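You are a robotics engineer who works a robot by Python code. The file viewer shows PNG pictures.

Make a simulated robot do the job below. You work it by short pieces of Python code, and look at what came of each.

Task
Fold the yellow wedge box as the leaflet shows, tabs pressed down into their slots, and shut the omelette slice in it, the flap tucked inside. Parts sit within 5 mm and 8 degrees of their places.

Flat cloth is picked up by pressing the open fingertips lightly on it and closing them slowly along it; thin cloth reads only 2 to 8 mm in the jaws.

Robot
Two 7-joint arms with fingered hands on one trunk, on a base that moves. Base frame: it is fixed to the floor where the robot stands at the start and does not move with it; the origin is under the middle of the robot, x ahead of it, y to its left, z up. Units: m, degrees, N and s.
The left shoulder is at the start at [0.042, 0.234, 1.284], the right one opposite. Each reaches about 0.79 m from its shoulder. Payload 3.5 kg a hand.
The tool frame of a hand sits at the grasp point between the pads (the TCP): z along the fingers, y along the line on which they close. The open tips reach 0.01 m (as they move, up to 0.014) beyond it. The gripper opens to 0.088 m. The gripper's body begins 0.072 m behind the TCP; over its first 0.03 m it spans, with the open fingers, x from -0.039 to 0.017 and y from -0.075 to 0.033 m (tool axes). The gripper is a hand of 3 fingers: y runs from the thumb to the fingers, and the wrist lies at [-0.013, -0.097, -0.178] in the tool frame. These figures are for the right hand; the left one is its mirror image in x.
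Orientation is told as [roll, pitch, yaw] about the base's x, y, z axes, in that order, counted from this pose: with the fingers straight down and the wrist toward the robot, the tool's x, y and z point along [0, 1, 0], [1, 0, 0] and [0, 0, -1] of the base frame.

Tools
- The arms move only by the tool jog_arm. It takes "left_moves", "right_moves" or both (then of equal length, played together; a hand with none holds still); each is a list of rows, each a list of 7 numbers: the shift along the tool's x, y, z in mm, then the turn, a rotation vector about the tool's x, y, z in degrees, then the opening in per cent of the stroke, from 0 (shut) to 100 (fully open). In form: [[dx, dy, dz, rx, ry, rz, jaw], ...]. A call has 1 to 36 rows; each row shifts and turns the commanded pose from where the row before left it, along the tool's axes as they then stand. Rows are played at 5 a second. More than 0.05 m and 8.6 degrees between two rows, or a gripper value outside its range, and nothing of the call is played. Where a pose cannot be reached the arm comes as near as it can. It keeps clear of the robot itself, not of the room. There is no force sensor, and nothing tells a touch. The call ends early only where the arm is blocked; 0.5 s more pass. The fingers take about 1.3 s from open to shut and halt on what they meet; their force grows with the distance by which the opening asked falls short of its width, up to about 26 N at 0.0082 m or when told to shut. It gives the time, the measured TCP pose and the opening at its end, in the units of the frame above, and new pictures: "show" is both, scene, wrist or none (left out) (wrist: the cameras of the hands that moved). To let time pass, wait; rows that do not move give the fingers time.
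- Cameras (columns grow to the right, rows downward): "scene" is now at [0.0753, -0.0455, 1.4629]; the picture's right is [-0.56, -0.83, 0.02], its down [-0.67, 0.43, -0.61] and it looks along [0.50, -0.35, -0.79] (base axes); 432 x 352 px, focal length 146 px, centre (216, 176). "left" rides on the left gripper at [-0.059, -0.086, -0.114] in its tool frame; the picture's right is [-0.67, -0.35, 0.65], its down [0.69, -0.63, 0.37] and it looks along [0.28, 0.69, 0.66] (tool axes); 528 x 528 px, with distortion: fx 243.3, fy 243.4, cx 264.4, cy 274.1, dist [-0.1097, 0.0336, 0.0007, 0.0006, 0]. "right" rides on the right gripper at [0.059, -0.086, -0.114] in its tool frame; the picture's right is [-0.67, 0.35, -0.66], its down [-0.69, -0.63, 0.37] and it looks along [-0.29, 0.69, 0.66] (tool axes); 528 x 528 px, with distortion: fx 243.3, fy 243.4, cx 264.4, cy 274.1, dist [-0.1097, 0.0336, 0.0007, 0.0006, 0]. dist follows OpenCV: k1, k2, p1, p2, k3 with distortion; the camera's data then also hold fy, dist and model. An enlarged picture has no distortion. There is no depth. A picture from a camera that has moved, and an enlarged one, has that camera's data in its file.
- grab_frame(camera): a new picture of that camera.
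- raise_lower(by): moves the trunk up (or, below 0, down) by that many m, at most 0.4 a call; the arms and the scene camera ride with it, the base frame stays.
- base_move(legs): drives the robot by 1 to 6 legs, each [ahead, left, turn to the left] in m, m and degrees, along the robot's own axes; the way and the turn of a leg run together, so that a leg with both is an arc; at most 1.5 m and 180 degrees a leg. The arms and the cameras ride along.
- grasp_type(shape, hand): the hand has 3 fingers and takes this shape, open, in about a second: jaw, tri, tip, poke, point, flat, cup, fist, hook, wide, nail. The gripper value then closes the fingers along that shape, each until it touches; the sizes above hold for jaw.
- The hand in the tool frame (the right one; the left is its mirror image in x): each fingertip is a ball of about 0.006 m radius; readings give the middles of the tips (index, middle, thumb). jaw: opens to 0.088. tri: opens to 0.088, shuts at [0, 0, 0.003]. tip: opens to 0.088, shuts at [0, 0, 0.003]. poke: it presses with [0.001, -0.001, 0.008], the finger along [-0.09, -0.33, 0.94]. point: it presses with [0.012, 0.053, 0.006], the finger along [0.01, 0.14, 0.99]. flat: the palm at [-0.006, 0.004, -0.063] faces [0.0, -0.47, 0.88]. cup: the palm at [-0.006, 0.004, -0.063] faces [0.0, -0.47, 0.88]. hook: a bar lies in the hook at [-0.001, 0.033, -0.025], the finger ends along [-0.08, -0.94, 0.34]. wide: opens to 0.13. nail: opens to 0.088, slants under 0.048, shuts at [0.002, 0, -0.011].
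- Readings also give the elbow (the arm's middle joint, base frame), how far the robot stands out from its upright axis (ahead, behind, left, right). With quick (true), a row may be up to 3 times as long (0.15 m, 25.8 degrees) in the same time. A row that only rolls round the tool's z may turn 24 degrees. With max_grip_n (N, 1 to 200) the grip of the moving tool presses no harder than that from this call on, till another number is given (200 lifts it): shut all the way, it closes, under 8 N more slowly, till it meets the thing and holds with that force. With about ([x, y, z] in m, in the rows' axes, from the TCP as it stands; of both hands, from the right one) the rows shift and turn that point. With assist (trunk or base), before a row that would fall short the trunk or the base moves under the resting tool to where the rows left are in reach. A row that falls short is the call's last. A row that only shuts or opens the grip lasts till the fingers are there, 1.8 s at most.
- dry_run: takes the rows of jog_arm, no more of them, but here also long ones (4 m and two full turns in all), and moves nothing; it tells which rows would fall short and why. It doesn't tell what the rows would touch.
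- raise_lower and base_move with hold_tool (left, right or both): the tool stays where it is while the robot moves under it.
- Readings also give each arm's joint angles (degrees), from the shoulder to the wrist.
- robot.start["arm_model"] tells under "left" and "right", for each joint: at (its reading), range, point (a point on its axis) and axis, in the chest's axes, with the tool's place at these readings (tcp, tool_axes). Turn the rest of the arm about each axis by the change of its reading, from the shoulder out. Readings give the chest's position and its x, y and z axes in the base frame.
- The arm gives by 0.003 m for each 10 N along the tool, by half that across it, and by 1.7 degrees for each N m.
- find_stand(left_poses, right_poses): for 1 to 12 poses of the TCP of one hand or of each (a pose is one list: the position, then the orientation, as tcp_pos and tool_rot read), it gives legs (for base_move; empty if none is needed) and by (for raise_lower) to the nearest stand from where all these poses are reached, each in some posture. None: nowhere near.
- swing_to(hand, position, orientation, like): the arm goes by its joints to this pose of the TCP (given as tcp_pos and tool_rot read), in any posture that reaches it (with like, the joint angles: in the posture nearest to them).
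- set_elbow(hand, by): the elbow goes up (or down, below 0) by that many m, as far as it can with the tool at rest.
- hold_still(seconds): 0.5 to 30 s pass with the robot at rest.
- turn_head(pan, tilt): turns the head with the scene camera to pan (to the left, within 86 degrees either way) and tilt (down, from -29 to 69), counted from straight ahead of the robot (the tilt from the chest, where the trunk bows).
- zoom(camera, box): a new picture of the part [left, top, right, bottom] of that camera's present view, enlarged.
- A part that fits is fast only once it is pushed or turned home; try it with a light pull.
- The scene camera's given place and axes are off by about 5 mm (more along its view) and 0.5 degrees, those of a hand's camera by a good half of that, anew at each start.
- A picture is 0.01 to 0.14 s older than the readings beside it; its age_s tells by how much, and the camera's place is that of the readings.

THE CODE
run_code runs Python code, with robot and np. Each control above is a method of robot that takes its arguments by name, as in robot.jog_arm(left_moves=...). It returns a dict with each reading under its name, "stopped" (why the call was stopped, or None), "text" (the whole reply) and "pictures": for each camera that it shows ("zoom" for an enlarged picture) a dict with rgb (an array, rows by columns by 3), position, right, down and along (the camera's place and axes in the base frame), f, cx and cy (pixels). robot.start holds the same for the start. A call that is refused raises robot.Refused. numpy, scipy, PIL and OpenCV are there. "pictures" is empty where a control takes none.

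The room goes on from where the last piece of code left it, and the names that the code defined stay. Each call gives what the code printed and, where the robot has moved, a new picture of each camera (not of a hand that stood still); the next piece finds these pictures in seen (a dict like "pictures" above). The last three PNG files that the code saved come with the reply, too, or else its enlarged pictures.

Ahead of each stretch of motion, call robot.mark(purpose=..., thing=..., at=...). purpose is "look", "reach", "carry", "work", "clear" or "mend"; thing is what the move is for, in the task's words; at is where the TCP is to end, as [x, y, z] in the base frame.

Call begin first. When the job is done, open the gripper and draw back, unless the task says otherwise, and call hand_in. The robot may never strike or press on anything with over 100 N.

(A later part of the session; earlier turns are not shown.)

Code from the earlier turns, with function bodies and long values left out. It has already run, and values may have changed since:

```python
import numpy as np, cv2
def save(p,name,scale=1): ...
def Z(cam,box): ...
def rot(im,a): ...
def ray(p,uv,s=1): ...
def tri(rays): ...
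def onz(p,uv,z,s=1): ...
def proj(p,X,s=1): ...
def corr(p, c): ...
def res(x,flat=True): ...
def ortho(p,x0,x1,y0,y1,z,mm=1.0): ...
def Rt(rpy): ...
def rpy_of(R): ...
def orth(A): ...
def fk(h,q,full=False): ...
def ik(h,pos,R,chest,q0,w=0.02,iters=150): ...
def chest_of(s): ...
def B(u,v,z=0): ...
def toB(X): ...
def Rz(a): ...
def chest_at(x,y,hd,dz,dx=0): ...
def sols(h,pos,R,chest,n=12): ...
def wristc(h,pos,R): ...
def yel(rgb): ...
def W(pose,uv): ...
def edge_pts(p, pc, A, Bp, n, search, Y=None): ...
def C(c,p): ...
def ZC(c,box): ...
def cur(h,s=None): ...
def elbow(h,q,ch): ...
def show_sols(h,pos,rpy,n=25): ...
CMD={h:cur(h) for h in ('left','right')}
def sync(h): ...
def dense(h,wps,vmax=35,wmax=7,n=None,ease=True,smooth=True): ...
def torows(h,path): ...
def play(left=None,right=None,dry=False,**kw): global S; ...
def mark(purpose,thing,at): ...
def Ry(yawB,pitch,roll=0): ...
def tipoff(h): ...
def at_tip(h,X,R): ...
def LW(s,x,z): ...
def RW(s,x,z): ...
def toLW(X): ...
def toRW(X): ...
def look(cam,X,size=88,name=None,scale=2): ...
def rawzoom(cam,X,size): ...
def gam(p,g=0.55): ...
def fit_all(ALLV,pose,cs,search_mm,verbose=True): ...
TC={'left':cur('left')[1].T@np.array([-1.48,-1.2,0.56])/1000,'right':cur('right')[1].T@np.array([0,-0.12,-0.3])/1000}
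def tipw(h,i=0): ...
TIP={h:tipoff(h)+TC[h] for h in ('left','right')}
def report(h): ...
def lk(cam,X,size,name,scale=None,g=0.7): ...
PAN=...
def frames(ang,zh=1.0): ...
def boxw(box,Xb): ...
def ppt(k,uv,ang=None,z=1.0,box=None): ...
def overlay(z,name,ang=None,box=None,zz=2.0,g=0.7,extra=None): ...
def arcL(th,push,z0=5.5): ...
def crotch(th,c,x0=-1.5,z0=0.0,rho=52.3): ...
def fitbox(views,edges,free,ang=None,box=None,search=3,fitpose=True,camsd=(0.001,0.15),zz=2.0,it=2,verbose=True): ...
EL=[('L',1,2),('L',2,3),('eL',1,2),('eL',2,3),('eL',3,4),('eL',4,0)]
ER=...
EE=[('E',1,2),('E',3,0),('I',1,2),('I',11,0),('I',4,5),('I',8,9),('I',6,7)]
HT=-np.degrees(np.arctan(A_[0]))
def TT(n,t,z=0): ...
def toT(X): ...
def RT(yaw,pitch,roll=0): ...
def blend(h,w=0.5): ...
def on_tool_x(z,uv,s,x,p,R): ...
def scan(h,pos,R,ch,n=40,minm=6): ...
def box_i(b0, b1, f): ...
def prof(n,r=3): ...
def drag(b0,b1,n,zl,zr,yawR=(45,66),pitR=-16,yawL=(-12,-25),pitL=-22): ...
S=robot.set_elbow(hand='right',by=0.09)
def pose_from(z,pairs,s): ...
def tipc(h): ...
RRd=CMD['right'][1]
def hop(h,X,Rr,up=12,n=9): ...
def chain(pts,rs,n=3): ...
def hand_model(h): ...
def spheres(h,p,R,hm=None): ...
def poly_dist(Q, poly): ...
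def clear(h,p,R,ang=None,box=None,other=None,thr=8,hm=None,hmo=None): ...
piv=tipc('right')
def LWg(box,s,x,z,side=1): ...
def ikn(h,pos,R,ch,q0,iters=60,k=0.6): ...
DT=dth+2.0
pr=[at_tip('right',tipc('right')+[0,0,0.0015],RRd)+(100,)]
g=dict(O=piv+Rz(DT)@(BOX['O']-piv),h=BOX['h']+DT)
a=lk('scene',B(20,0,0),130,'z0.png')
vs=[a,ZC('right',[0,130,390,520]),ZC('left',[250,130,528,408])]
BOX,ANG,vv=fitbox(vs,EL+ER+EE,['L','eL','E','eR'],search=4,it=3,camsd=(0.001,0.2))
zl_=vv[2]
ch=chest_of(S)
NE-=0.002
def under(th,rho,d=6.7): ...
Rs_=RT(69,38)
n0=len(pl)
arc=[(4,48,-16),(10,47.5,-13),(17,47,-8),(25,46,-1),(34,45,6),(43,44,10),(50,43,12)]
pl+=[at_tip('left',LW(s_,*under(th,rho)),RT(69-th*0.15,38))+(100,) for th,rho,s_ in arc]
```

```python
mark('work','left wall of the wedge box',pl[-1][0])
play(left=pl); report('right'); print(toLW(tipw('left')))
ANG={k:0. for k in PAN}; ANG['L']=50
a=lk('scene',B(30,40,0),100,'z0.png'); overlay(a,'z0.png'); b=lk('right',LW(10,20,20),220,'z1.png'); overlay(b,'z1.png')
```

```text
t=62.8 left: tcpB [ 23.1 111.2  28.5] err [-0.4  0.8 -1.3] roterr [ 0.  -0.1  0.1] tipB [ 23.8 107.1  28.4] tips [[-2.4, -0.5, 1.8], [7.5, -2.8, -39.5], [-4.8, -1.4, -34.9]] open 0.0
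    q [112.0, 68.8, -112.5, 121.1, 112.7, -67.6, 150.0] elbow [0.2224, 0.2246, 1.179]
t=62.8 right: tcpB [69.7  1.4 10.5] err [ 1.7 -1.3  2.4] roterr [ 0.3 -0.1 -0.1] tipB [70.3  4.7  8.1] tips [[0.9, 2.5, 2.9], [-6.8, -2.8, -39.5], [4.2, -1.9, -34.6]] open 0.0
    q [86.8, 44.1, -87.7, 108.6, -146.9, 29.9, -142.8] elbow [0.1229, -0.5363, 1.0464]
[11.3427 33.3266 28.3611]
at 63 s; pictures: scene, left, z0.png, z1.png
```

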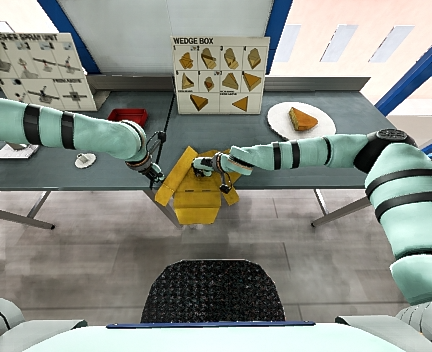

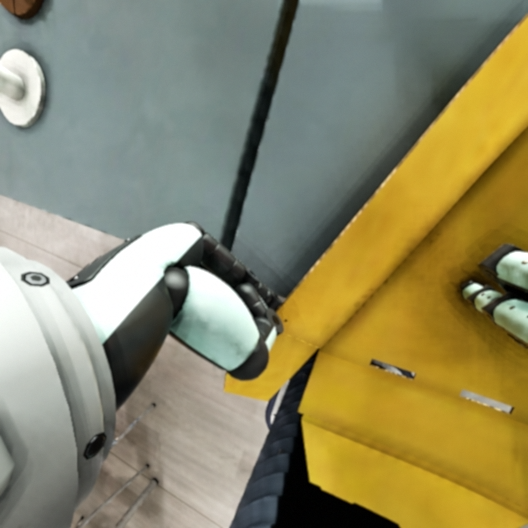

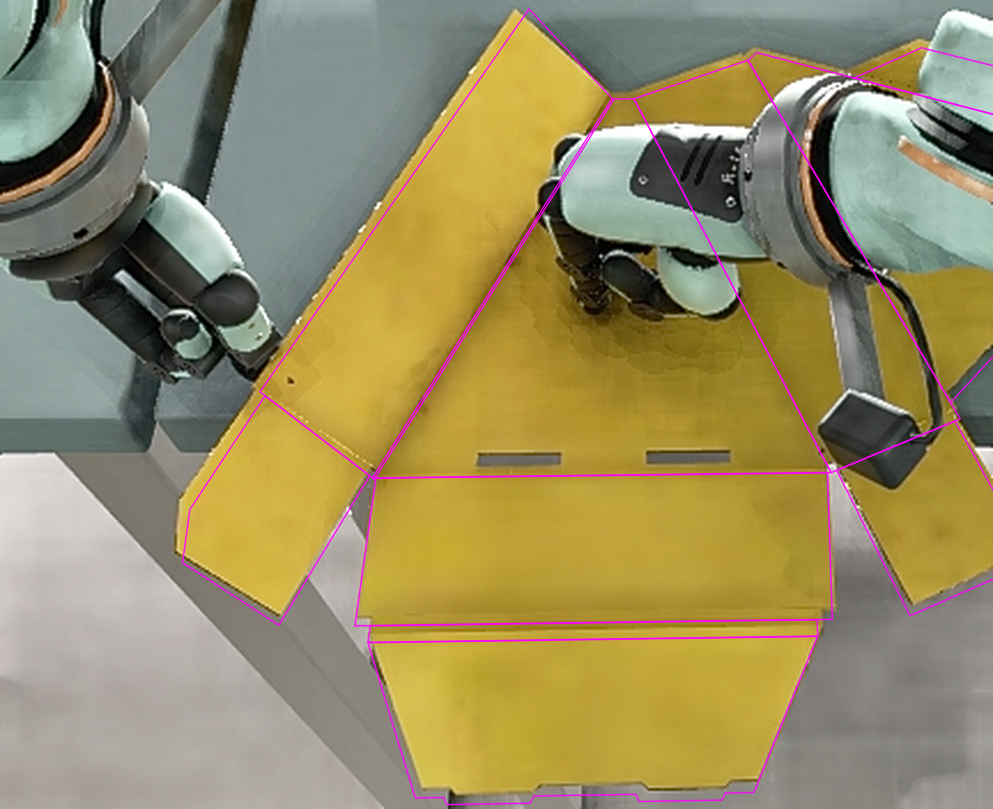

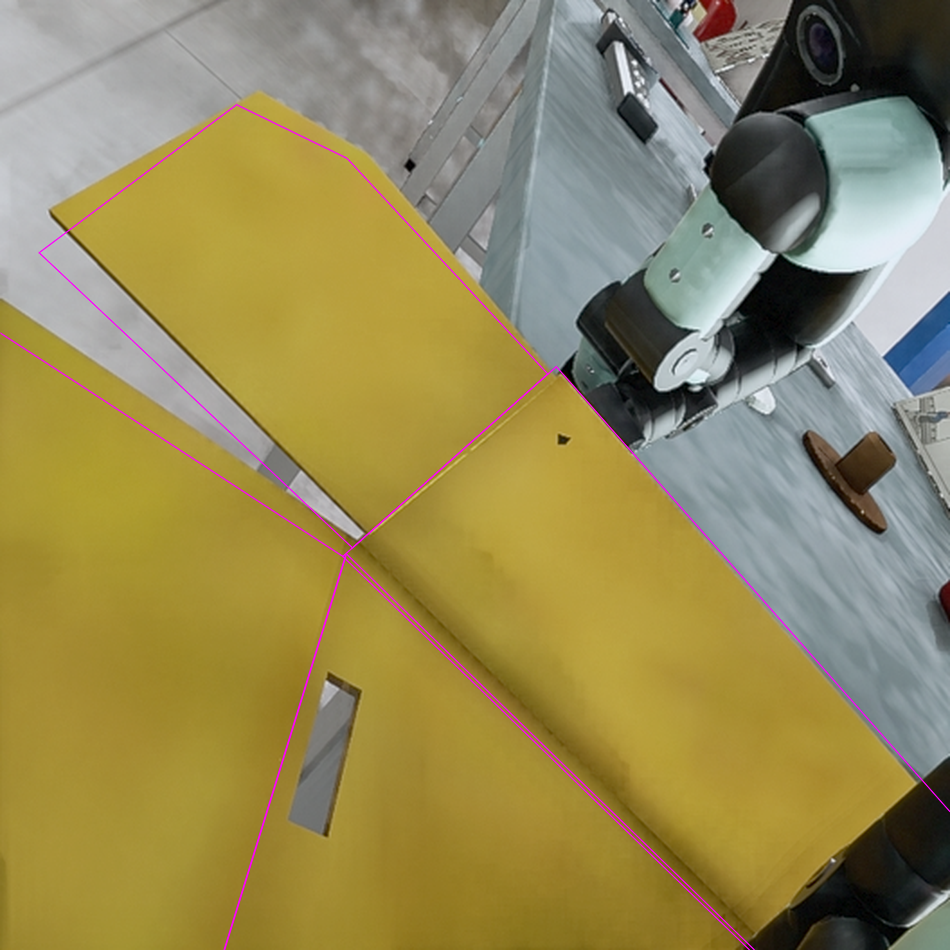

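```python
arc=[(57,43,16),(67,42,22),(78,42,28),(89,42,32),(99,42,35),(107,42,36),(112,42,36)]
pl=[at_tip('left',LW(s_,*under(th,rho)),RT(69-th*0.15,38))+(100,) for th,rho,s_ in arc]
print([clear('left',w[0],w[1],ang={'L':a_[0]},other=CMD['right'],thr=1) for w,a_ in zip(pl,arc)])
mark('work','left wall of the wedge box',pl[-1][0])
play(left=pl); print(toLW(tipw('left')))
def meas(free,edges,cams=('scene','right','left'),search=5,X=None,size=None,**kw):
    X=B(40,0,20) if X is None else X
    vs=[]
    for c_ in cams:
        z=C(c_,rawzoom(c_,X,(size or {}).get(c_,{'scene':110,'right':400,'left':400}[c_]))); z['s']=2.3 if c_=='scene' else 1.8; vs.append(z)
    return fitbox(vs,edges,free,search=search,it=3,camsd=(0.001,0.2),**kw)
ANG['L']=110
a=lk('scene',B(30,40,0),100,'z0.png'); overlay(a,'z0.png'); b=lk('right',LW(10,0,20),260,'z1.png'); overlay(b,'z1.png')
```

```text
[{'ball-L': 0.3}, {'ball-L': 0.1}, {'ball-L': -0.1}, {'ball-L': -0.4}, {'ball-L': -0.6}, {'ball-L': -0.7}, {'ball-L': -0.8}]
t=64.5 left: tcpB [28.5 62.6 44.2] err [-0.6  0.5  1.6] roterr [ 0.3 -0.2  0.2] tipB [28.5 58.5 44. ] tips [[-2.4, -0.5, 1.8], [7.5, -2.8, -39.5], [-4.8, -1.4, -34.9]] open 0.0
    q [113.9, 60.4, -109.1, 116.9, 117.5, -70.3, 145.6] elbow [0.2428, 0.1846, 1.1873]
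[35.274  -9.2904 44.0428]
at 65 s; pictures: scene, left, z0.png, z1.png
```

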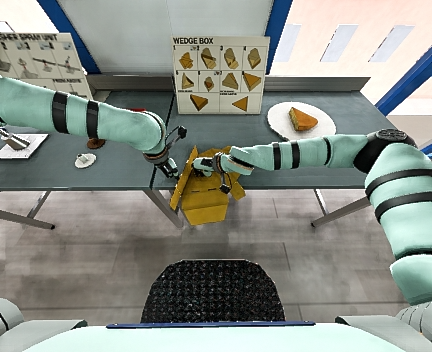

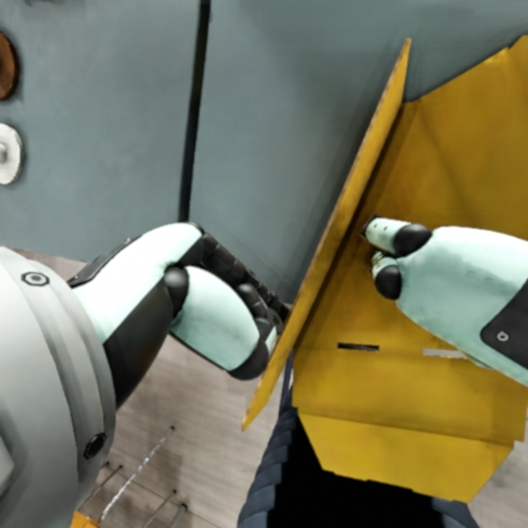

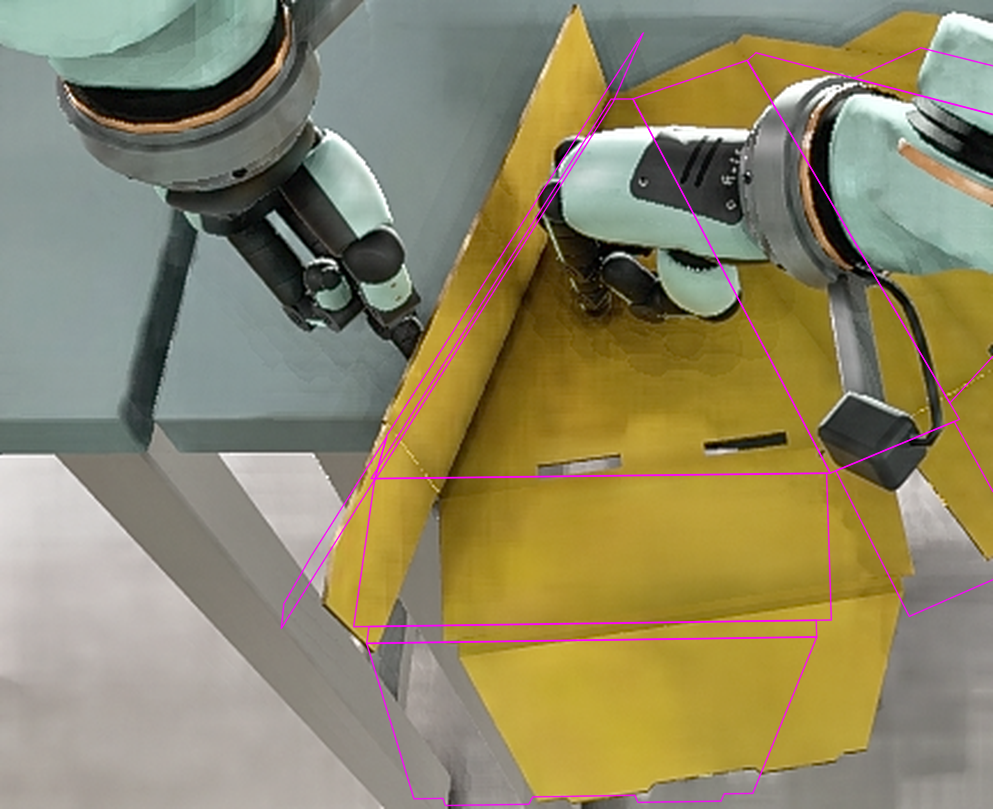

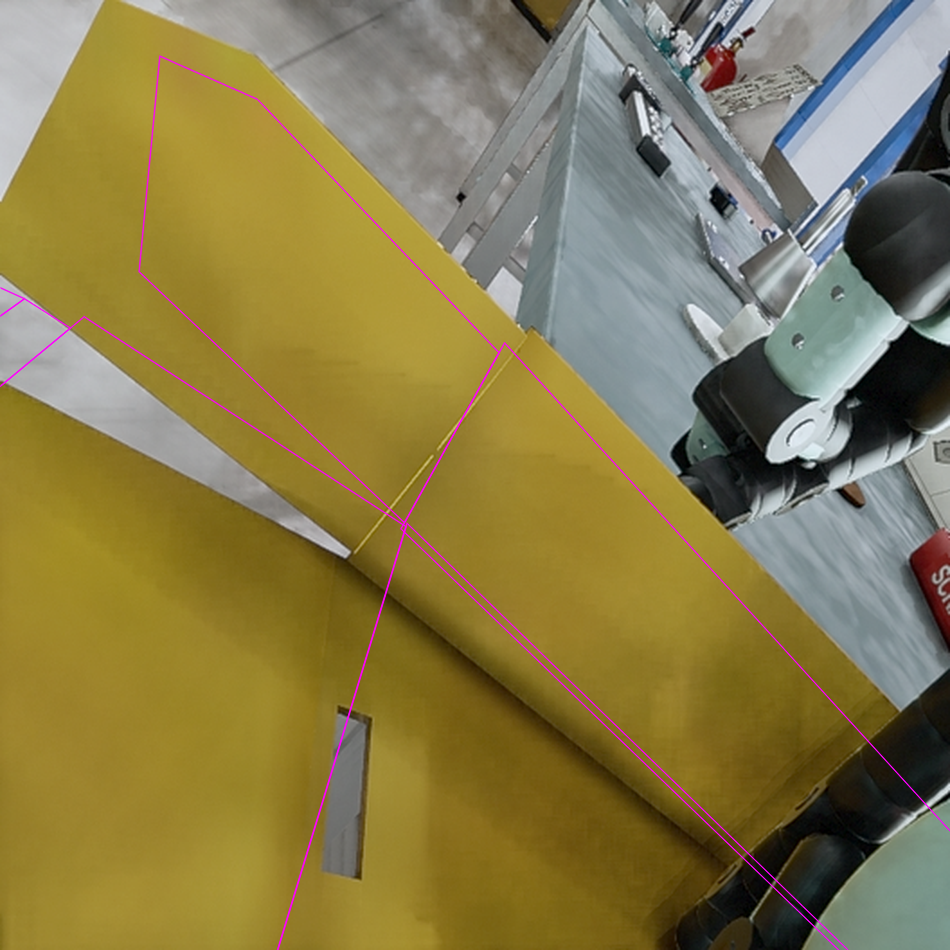

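```python
BOX=pose_from(a,[((610,98),(174,4.6)),((441,494),(0,81.2)),((535,800),(-110.8,53)),((866,749),(-110.8,-53)),((745,35),(199.3,-56.2)),((913,574),(-54.4,-79.7))],2.3)
ANG['L']=82
BOX,ANG,vv=meas(['L','eL','E'],EL+ER+EE)
def state(): print('box T',toT(BOX['O']).round(1),'heading',round(BOX['h']-HT,1),{k:round(float(v),1) for k,v in ANG.items()},'tips L',toB(tipw('left')).round(1),'R',toB(tipw('right')).round(1))
state(); print(toLW(tipw('left')),toLW(tipw('right')))
overlay(vv[0],'z0.png');overlay(vv[2],'z1.png')
```

```text
box shift [-1.9  1.4  0. ] turn 0.09 {'L': (np.float64(80.5), np.float64(0.2)), 'eL': (np.float64(2.1), np.float64(0.2)), 'E': (np.float64(-0.5), np.float64(0.3))} rms mm 0.29 edges [(0, 'E1'), (0, 'E3'), (0, 'I1'), (0, 'I11'), (0, 'I6'), (0, 'I8'), (0, 'L1'), (0, 'L2'), (0, 'R3'), (0, 'eL1'), (0, 'eL2'), (0, 'eL3'), (0, 'eL4'), (0, 'eR1'), (0, 'eR2'), (0, 'eR3'), (0, 'eR4'), (0, 'flap3'), (0, 'lid1'), (0, 'lid3'), (1, 'E1'), (1, 'L2'), (1, 'R3'), (1, 'eL1'), (1, 'eL4'), (1, 'flap3'), (1, 'lid3'), (2, 'E1'), (2, 'I1'), (2, 'I11'), (2, 'I4'), (2, 'I6'), (2, 'I8'), (2, 'L2'), (2, 'eL1'), (2, 'eL2'), (2, 'eL3'), (2, 'eL4')]
box T [ -21.7 -121.1    0. ] heading 8.1 {'floor': 0.0, 'L': 80.5, 'R': 0.0, 'eL': 2.1, 'eR': 0.0, 'E': -0.5, 'S': 0.0, 'I': 0.0, 'lid': 0.0, 'flap': 0.0} tips L [37.  75.9 44. ] R [72.1 16.7  5. ]
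[35.9387 10.0718 44.0428] [ 91.9943 -29.9367   5.0127]
at 65 s; pictures: z0.png, z1.png
```

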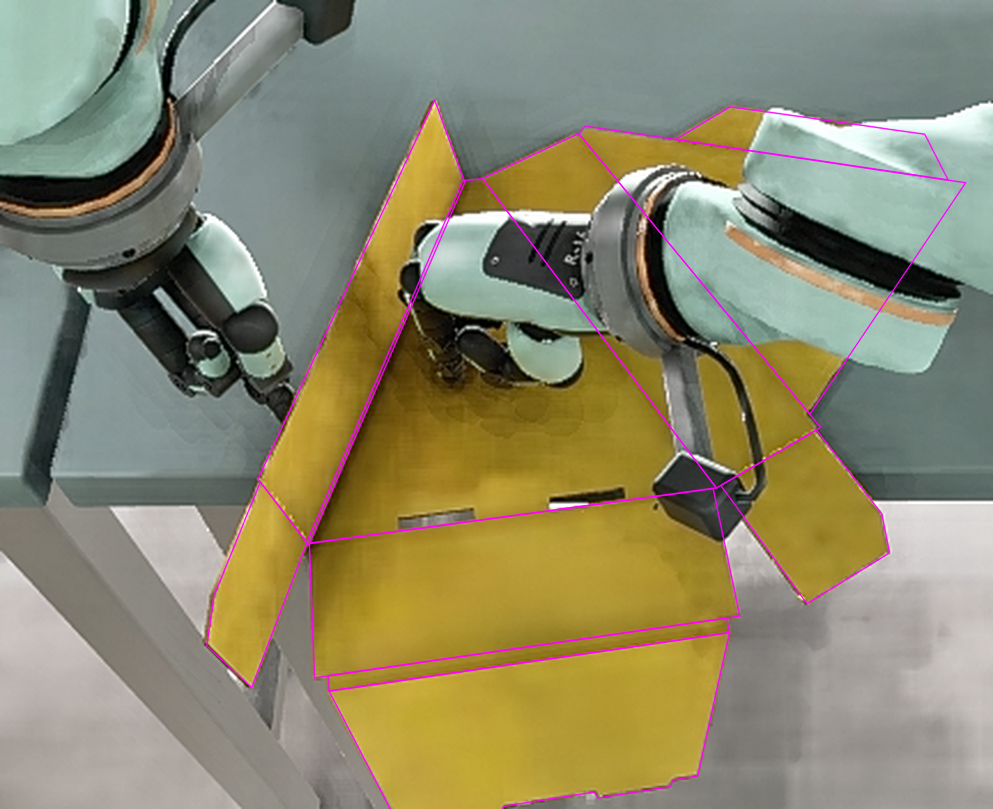

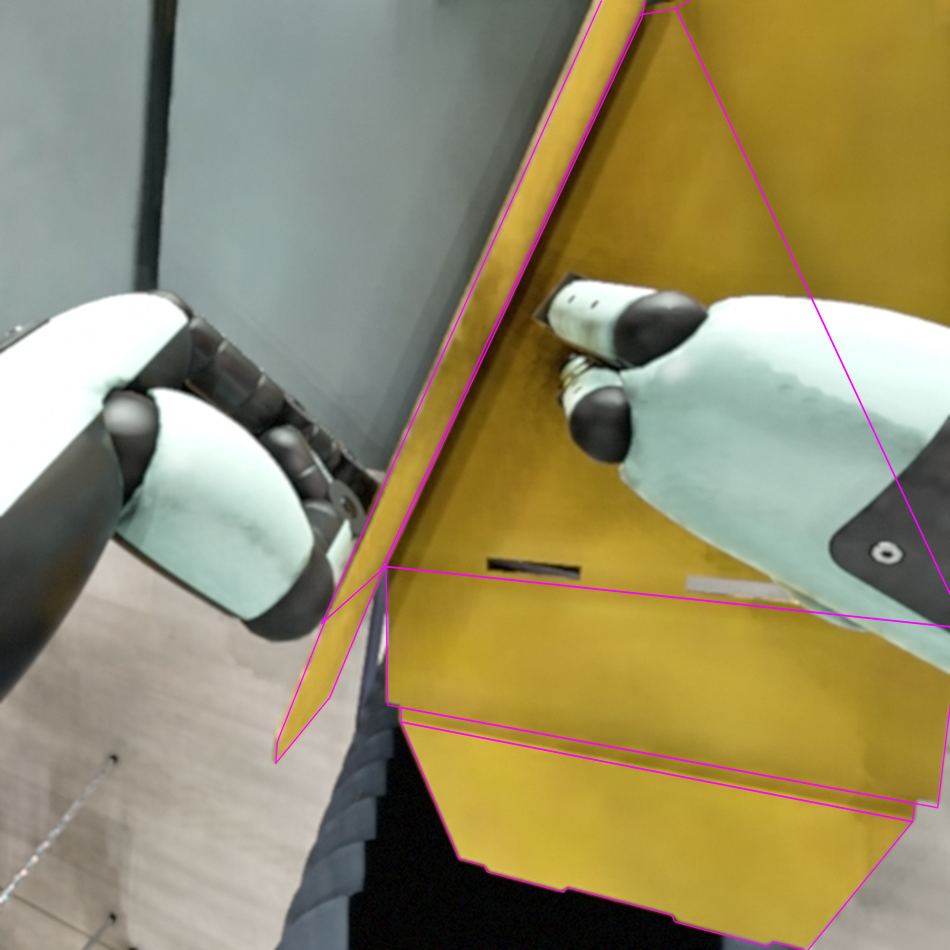

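```python
report('right')
Rl=RT(58,38)
pl=[at_tip('left',LW(s_,*under(th,42)),Rl)+(100,) for th,s_ in [(78,38),(68,45),(57,55),(48,65),(42,72)]]
mark('work','left wall of the wedge box',pl[-1][0])
play(left=pl); print(toLW(tipw('left')))
a=lk('scene',B(30,40,0),100,'z0.png'); ANG['L']=60; overlay(a,'z0.png')
```

```text
t=64.5 right: tcpB [71.1 13.6  7.4] err [ 2.7 -1.8 -0.7] roterr [ 0.3  0.  -0. ] tipB [72.1 16.7  5. ] tips [[0.9, 2.5, 2.9], [-6.8, -2.8, -39.5], [4.2, -1.9, -34.6]] open 0.0
    q [86.7, 44.1, -87.7, 108.5, -147.0, 30.0, -142.8] elbow [0.1193, -0.536, 1.0419]
t=66.0 left: tcpB [79.2 88.8 25.3] err [-1.2 -0.2  1. ] roterr [-0.1  0.2 -0.3] tipB [77.2 84.2 26.1] tips [[-1.3, -2.3, 2.0], [7.5, -2.8, -39.5], [-4.7, -3.2, -35.9]] open 0.0
    q [110.1, 59.4, -109.0, 107.8, 118.7, -69.3, 142.0] elbow [0.2451, 0.1787, 1.1692]
[69.4797 33.8478 26.1285]
at 66 s; pictures: scene, left, z0.png
```

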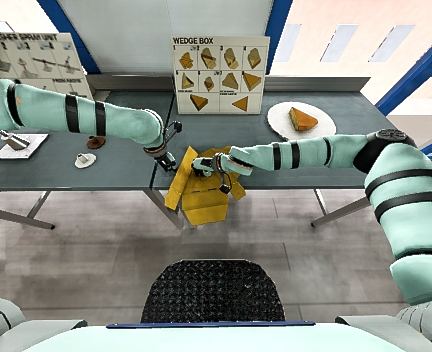

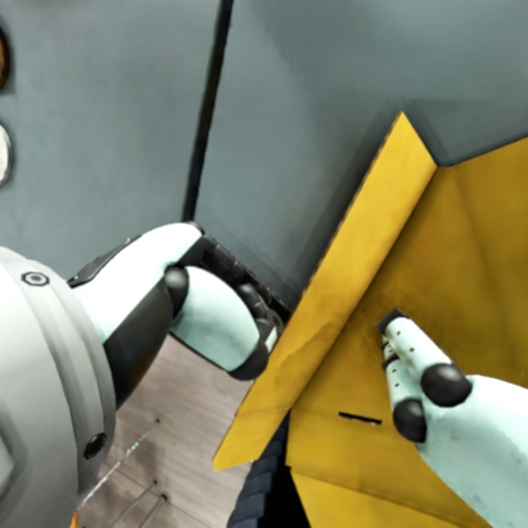

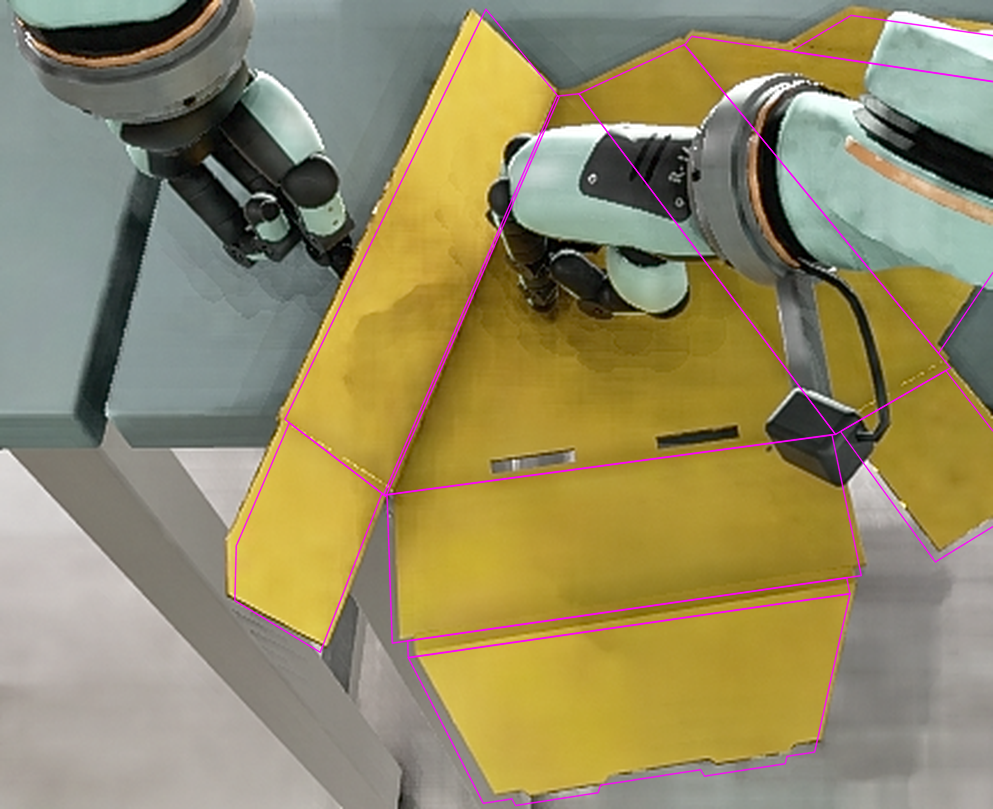

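```python
ANG['L']=52
BOX,ANG,vv=meas(['L','eL','E'],EL+ER+EE); state(); report('right')
print(clear('left',*cur('left'),thr=12))
overlay(vv[2],'z1.png'); z=lk('left',tipw('left'),88,'z0.png')
```

```text
box shift [ 1.9 -0.5  0. ] turn 0.49 {'L': (np.float64(51.6), np.float64(0.3)), 'eL': (np.float64(1.4), np.float64(0.3)), 'E': (np.float64(0.3), np.float64(0.3))} rms mm 0.32 edges [(0, 'E1'), (0, 'E3'), (0, 'I1'), (0, 'I11'), (0, 'I6'), (0, 'I8'), (0, 'L1'), (0, 'L2'), (0, 'R3'), (0, 'eL1'), (0, 'eL2'), (0, 'eL3'), (0, 'eL4'), (0, 'eR1'), (0, 'eR2'), (0, 'eR3'), (0, 'eR4'), (0, 'flap2'), (0, 'flap3'), (0, 'lid1'), (0, 'lid3'), (1, 'E1'), (1, 'L2'), (1, 'R3'), (1, 'eL1'), (1, 'eL4'), (1, 'flap3'), (1, 'lid3'), (2, 'E1'), (2, 'I1'), (2, 'L1'), (2, 'L2'), (2, 'R3'), (2, 'eL1'), (2, 'eL2'), (2, 'eL3'), (2, 'eL4')]
box T [ -19.8 -121.4    0. ] heading 8.6 {'floor': 0.0, 'L': 51.6, 'R': 0.0, 'eL': 1.4, 'eR': 0.0, 'E': 0.3, 'S': 0.0, 'I': 0.0, 'lid': 0.0, 'flap': 0.0} tips L [76.1 84.1 26.1] R [70.5 17.2  5.6]
t=66.0 right: tcpB [69.3 13.8  7.3] err [ 2.6 -1.5 -0.8] roterr [ 0.3  0.  -0. ] tipB [70.5 17.2  5.6] tips [[0.9, 2.9, 2.3], [-6.8, -2.8, -39.5], [4.2, -1.9, -34.6]] open 0.0
    q [86.7, 44.0, -87.7, 108.5, -147.1, 30.0, -142.7] elbow [0.1193, -0.536, 1.0419]
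{'ball-L': 5.7, 'index-L': 6.7, 'thumb-L': 6.7}
at 66 s; pictures: z1.png, z0.png
```

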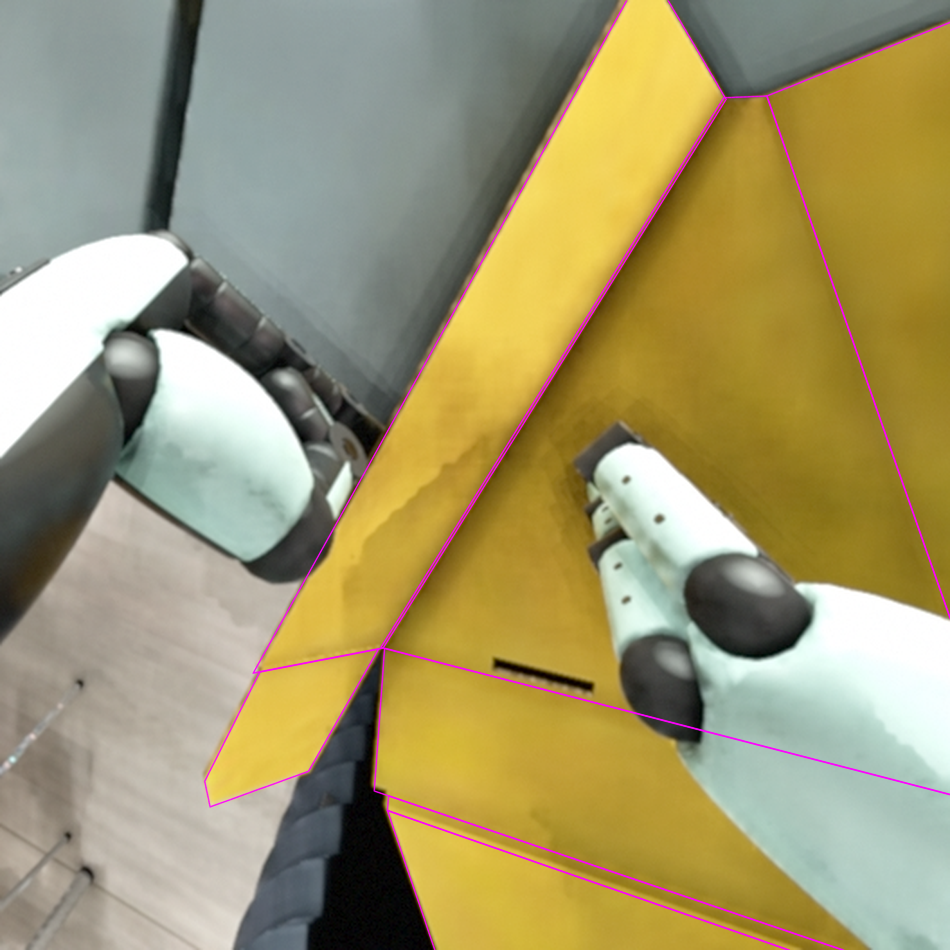

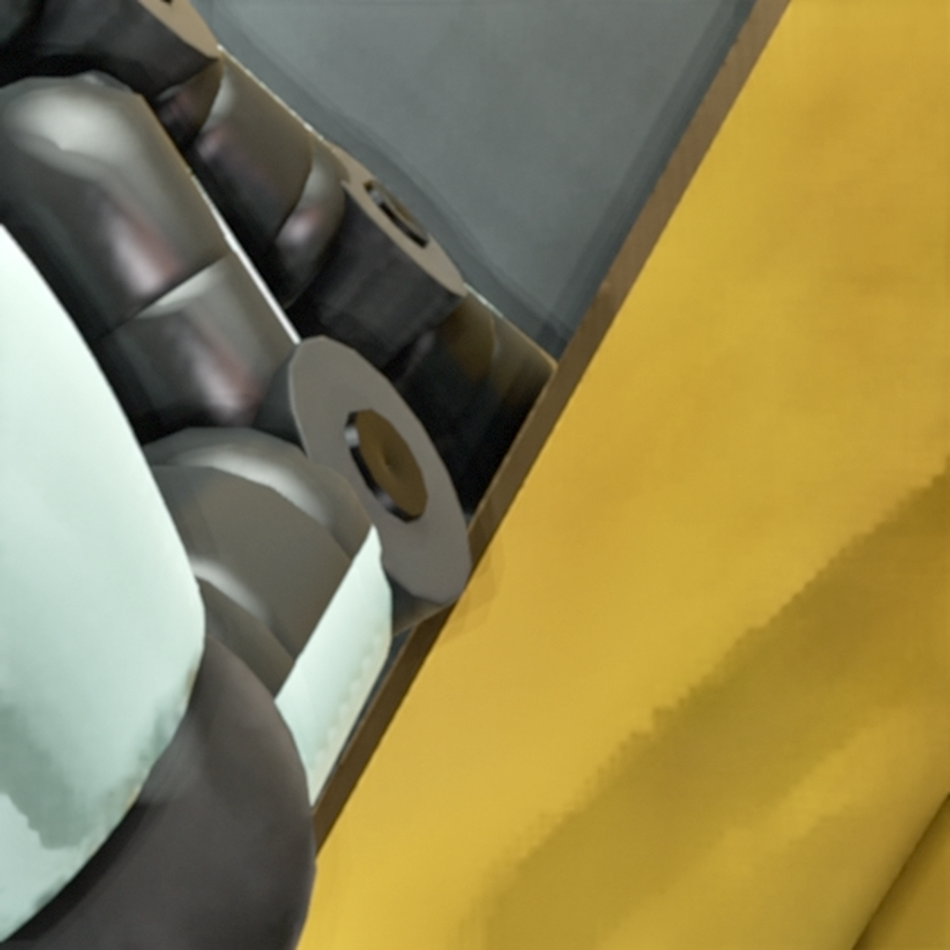

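```python
TIP['right']=np.array([0.0015,0.0005,0.003])+TC['right']; TIP['left']=np.array([-0.0024,-0.0008,0.0025])+TC['left']
print(toB(tipc('right')))
RRd=RT(68,-19)
pr=hop('right',B(47,-3,3.6),RRd,up=9,n=7)
print(clear('right',*pr[-1][:2],ang={'L':124},thr=12))
arc=[(50,42),(62,42),(75,42),(88,42),(100,42),(110,42),(118,42),(123,42),(125,42)]
pl=[CMD['left']+(100,)]*len(pr)+[at_tip('left',LW(76,*under(th,rho,5.5)),RT(60,38-max(0,th-80)*0.1))+(100,) for th,rho in arc]
print(clear('left',*pl[-1][:2],ang={'L':124},other=pr[-1][:2],thr=8))
mark('work','left wall of the wedge box',pl[-1][0])
play(left=pl,right=pr); print(toLW(tipw('left')))
ANG['L']=120
a=lk('scene',B(30,40,0),100,'z0.png'); overlay(a,'z0.png'); b=lk('left',B(60,30,0),300,'z1.png'); overlay(b,'z1.png')
```

```text
[66.213  17.1703  5.042 ]
{'ball-floor': -4.9, 'nail-floor': -1.5, 'index-floor': -0.5, 'middle-L': 7.3, 'ball-table': -2.9, 'nail-table': -1.0, 'index-table': 1.5}
{'ball-L': -2.1, 'nail-L': 0.2, 'index-L': 2.1, 'ball-other middle': 13.8}
t=69.7 left: tcpB [61.9 36.4 41.4] err [-0.2 -0.9  2. ] roterr [-0.1  0.1  0.1] tipB [61.3 33.3 40.2] tips [[-1.3, 0.3, 2.3], [7.5, -2.8, -39.5], [-5.2, -1.7, -35.0]] open 0.0
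    q [116.6, 50.0, -110.0, 108.6, 119.5, -71.8, 156.2] elbow [0.2554, 0.1279, 1.1889]
t=69.7 right: tcpB [46.7 -6.8  9.2] err [-0.7 -1.8  2.6] roterr [0.1 0.1 0. ] tipB [45.1 -5.8  7.1] tips [[2.0, -0.5, 1.7], [-6.8, -2.8, -39.5], [4.2, -1.9, -34.6]] open 0.0
    q [82.3, 49.6, -86.2, 113.9, -149.8, 26.4, -143.1] elbow [0.0992, -0.5627, 1.0402]
[ 75.393  -19.1901  40.1566]
at 70 s; pictures: scene, right, left, z0.png, z1.png
```

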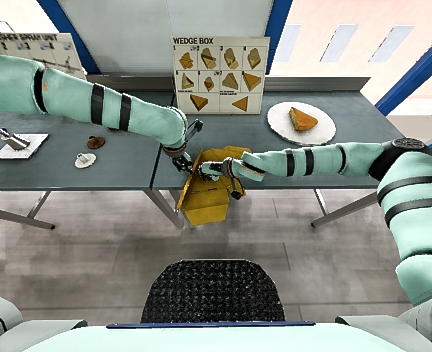

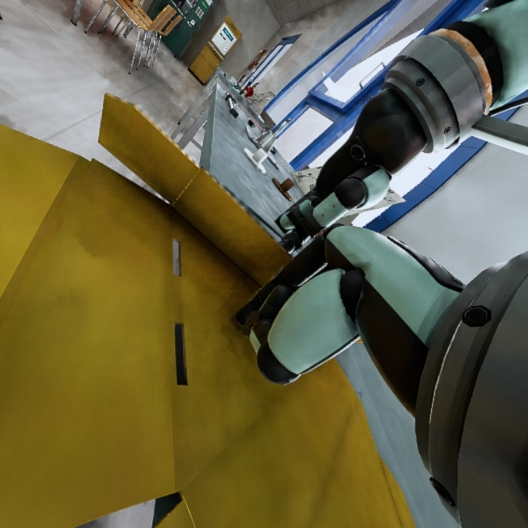

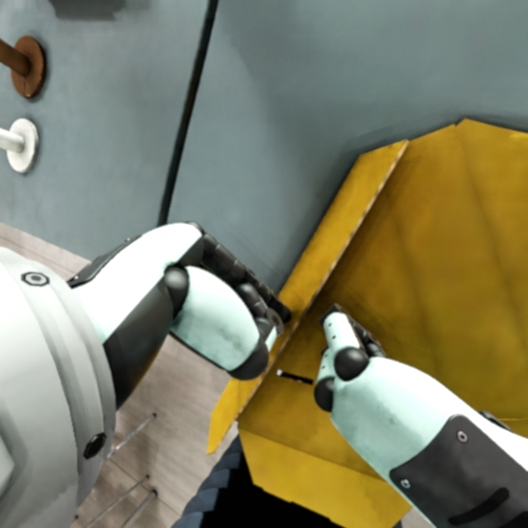

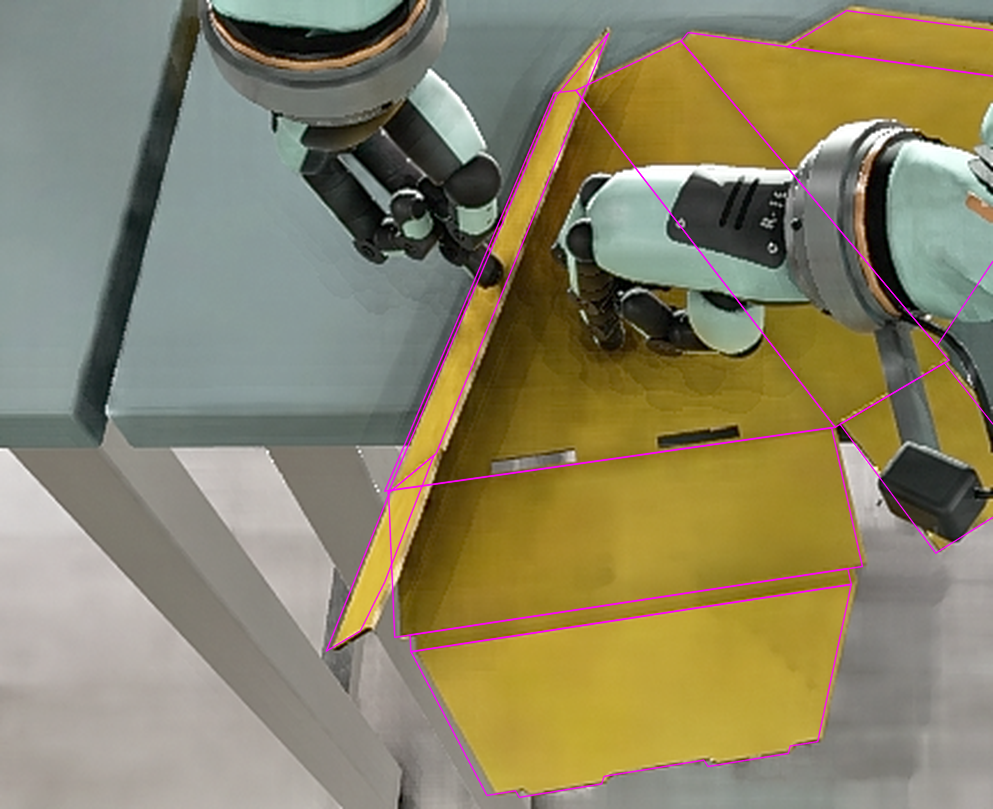

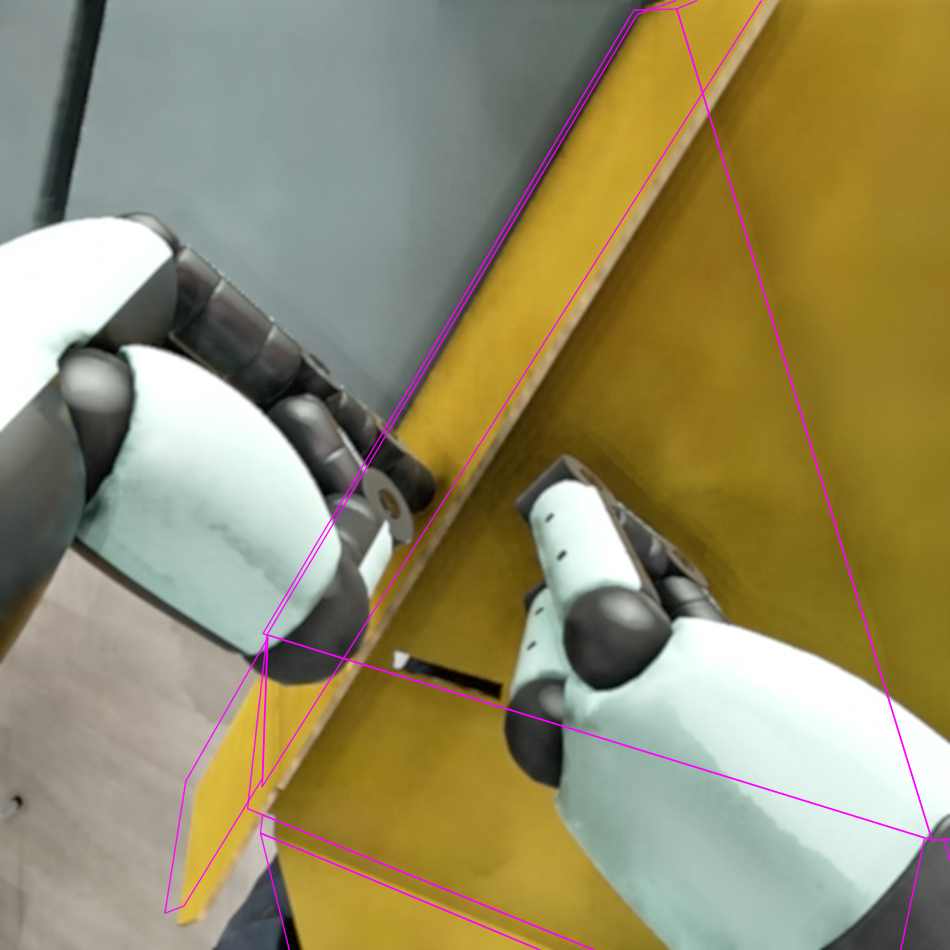

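```python
ANG['L']=122
_,an,_=meas(['L'],EL+ER+EE,search=3)
pl=[at_tip('left',LW(76,x,z),RT(yw,pt))+(100,) for x,z,yw,pt in [(-16,39,59,33),(-7,42,57,32),(4,45,54,30),(14,52,50,27),(18,60,46,24)]]
mark('clear','left wall of the wedge box',pl[-1][0])
play(left=pl)
ANG['L']=90
BOX,ANG,vv=meas(['L','eL','E'],EL+ER+EE,search=7); state(); overlay(vv[0],'z0.png');overlay(vv[2],'z1.png')
```

```text
box shift [-1.1 -1.8  0. ] turn 0.2 {'L': (np.float64(119.8), np.float64(0.2))} rms mm 0.35 edges [(0, 'E1'), (0, 'E3'), (0, 'I1'), (0, 'I11'), (0, 'I6'), (0, 'I8'), (0, 'L1'), (0, 'L2'), (0, 'R3'), (0, 'eL1'), (0, 'eL2'), (0, 'eL3'), (0, 'eL4'), (0, 'eR1'), (0, 'eR2'), (0, 'eR3'), (0, 'eR4'), (0, 'flap1'), (0, 'flap2'), (0, 'flap3'), (0, 'lid3'), (1, 'I1'), (1, 'L2'), (1, 'R3'), (1, 'eL3'), (1, 'eL4'), (1, 'flap3'), (1, 'lid3'), (2, 'I1'), (2, 'I11'), (2, 'I4'), (2, 'I6'), (2, 'L1'), (2, 'R3'), (2, 'eL3'), (2, 'eL4')]
t=71.2 left: tcpB [77.1 70.4 62.3] err [-1.1 -1.   0.9] roterr [-0.1  0.1  0. ] tipB [75.2 66.  61.5] tips [[-2.2, -1.5, 2.1], [7.5, -2.8, -39.5], [-4.8, -3.0, -35.0]] open 0.0
    q [120.2, 53.5, -111.1, 112.1, 114.2, -77.9, 147.6] elbow [0.2427, 0.1415, 1.2083]
box shift [-2.1 -2.3  0. ] turn 0.0 {'L': (np.float64(78.6), np.float64(0.2)), 'eL': (np.float64(1.7), np.float64(0.2)), 'E': (np.float64(-0.3), np.float64(0.3))} rms mm 0.36 edges [(0, 'E1'), (0, 'E3'), (0, 'I1'), (0, 'I11'), (0, 'I6'), (0, 'I8'), (0, 'L1'), (0, 'L2'), (0, 'R3'), (0, 'eL1'), (0, 'eL2'), (0, 'eL3'), (0, 'eL4'), (0, 'eR1'), (0, 'eR2'), (0, 'eR3'), (0, 'eR4'), (0, 'flap1'), (0, 'flap2'), (0, 'flap3'), (0, 'lid3'), (1, 'E1'), (1, 'I1'), (1, 'L2'), (1, 'R3'), (1, 'eL1'), (1, 'eL3'), (1, 'eL4'), (1, 'flap3'), (1, 'lid3'), (2, 'E1'), (2, 'I1'), (2, 'L1'), (2, 'L2'), (2, 'R3'), (2, 'eL1'), (2, 'eL2'),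 (2, 'eL3'), (2, 'eL4'), (2, 'lid3')]
box T [ -21.5 -124.     0. ] heading 8.6 {'floor': 0.0, 'L': 78.6, 'R': 0.0, 'eL': 1.7, 'eR': 0.0, 'E': -0.3, 'S': 0.0, 'I': 0.0, 'lid': 0.0, 'flap': 0.0} tips L [77.3 68.3 61.5] R [47.8 -3.8  7.9]
at 71 s; pictures: scene, left, z0.png, z1.png
```

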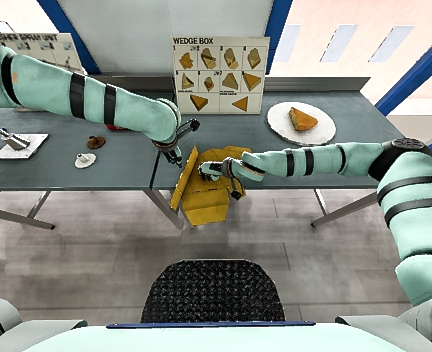

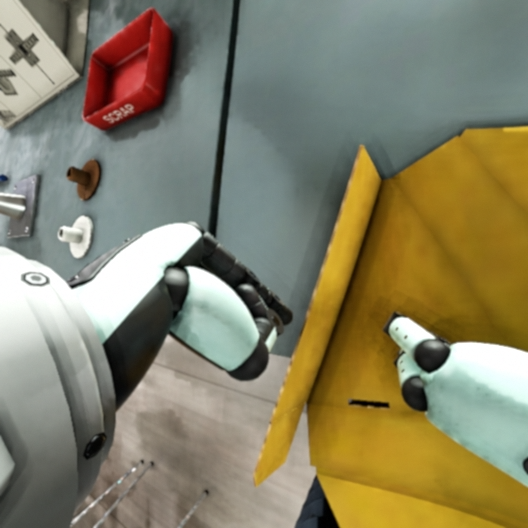

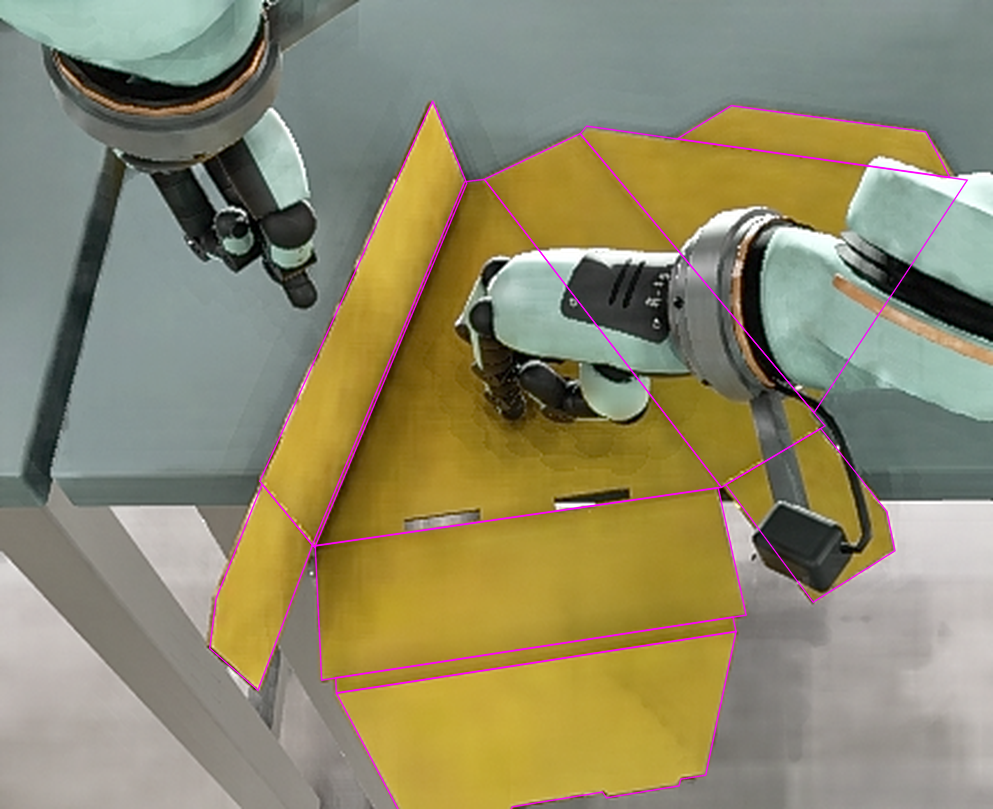

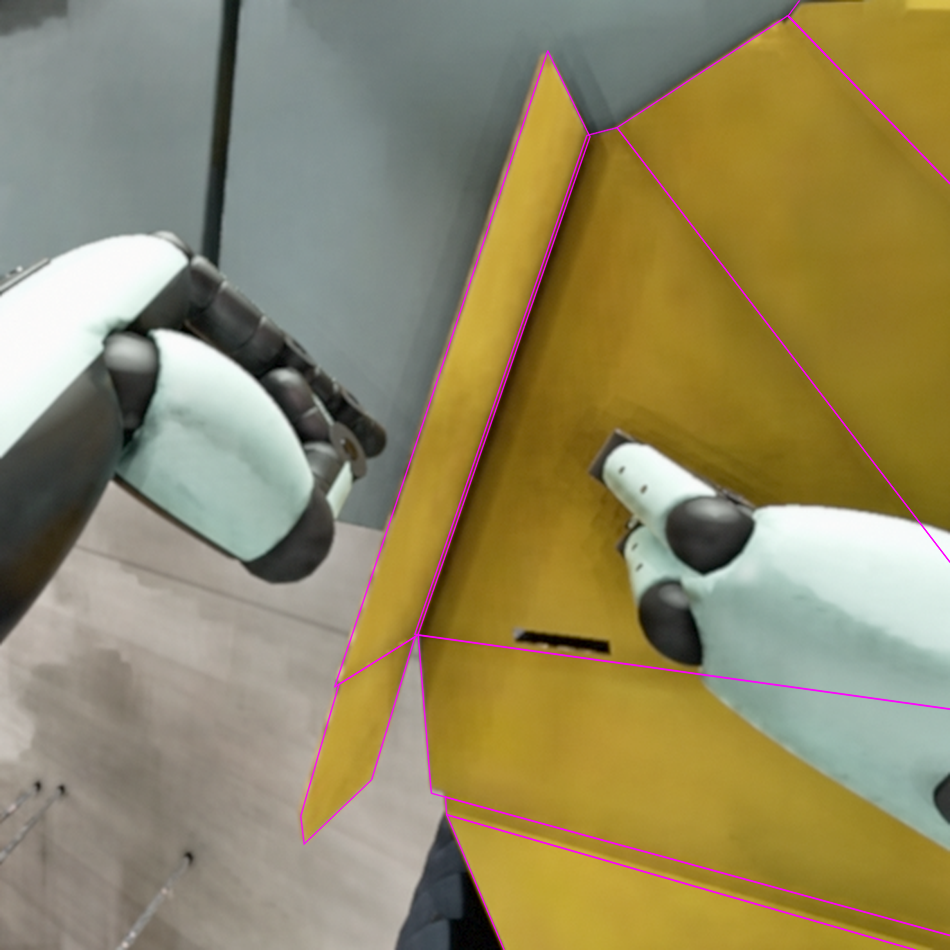

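```python
BOX['O']=BOX['O']+Rz(BOX['h'])@np.array([0.0007,0.001,0])
pr=hop('right',B(45,-14,3.6),RRd,up=7,n=5)
print(clear('right',*pr[-1][:2],ang={'L':136},thr=12))
pl=dense('left',[at_tip('left',LW(78,22,48),RT(52,28)),at_tip('left',LW(78,*under(75,42,6.5)),RT(56,32))],n=5,ease=False)
arc=[(88,42),(101,42),(113,42),(123,42),(131,42),(136,42),(138.5,42)]
pl+=[at_tip('left',LW(78,*under(th,rho,5.5)),RT(56,32-max(0,th-85)*0.15))+(100,) for th,rho in arc]
print(clear('left',*pl[-1][:2],ang={'L':136},other=pr[-1][:2],thr=8))
mark('work','left wall of the wedge box',pl[-1][0])
play(left=pl,right=pr); print(toLW(tipw('left')))
ANG['L']=134
bx,an,vv=meas(['L'],EL+ER+EE,search=4); overlay(vv[0],'z0.png',an,bx); overlay(vv[2],'z1.png',an,bx)
```

```text
{'ball-floor': -4.9, 'nail-floor': -1.5, 'index-floor': -0.5, 'middle-L': 8.7, 'ball-table': -2.9, 'nail-table': -1.0, 'index-table': 1.5}
{'ball-L': -3.3, 'nail-L': -1.3, 'index-L': 0.9, 'thumb-other index': 14.3}
t=74.1 left: tcpB [58.6 27.2 36.8] err [-2.2 -1.5  2.4] roterr [ 0.   0.1 -0. ] tipB [58.5 23.2 35.4] tips [[-2.5, -0.2, 2.2], [7.5, -2.8, -39.5], [-4.8, -3.0, -35.0]] open 0.0
    q [120.5, 42.9, -112.9, 108.9, 115.9, -76.0, 163.0] elbow [0.2534, 0.0911, 1.1991]
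t=74.1 right: tcpB [ 45.5 -18.7   9.1] err [-0.  -2.7  2.5] roterr [0.1 0.  0. ] tipB [ 45.4 -17.5   7.3] tips [[0.7, 0.4, 1.7], [-6.8, -2.8, -39.5], [4.2, -1.9, -34.6]] open 0.0
    q [82.0, 52.0, -86.7, 115.1, -149.1, 25.0, -143.5] elbow [0.0909, -0.5758, 1.0403]
[ 76.8866 -29.498   35.3942]
box shift [-3.4 -4.4  0. ] turn 0.24 {'L': (np.float64(128.3), np.float64(0.3))} rms mm 0.31 edges [(0, 'I1'), (0, 'L1'), (0, 'L2'), (0, 'R3'), (0, 'eL1'), (0, 'eL2'), (0, 'eL3'), (0, 'eL4'), (0, 'eR1'), (0, 'eR4'), (0, 'flap2'), (1, 'E3'), (1, 'I1'), (1, 'R3'), (1, 'eL3'), (1, 'eL4'), (1, 'flap3'), (1, 'lid3'), (2, 'I1'), (2, 'L1'), (2, 'R3'), (2, 'eL3'), (2, 'eL4')]
at 74 s; pictures: scene, right, left, z0.png, z1.png
```

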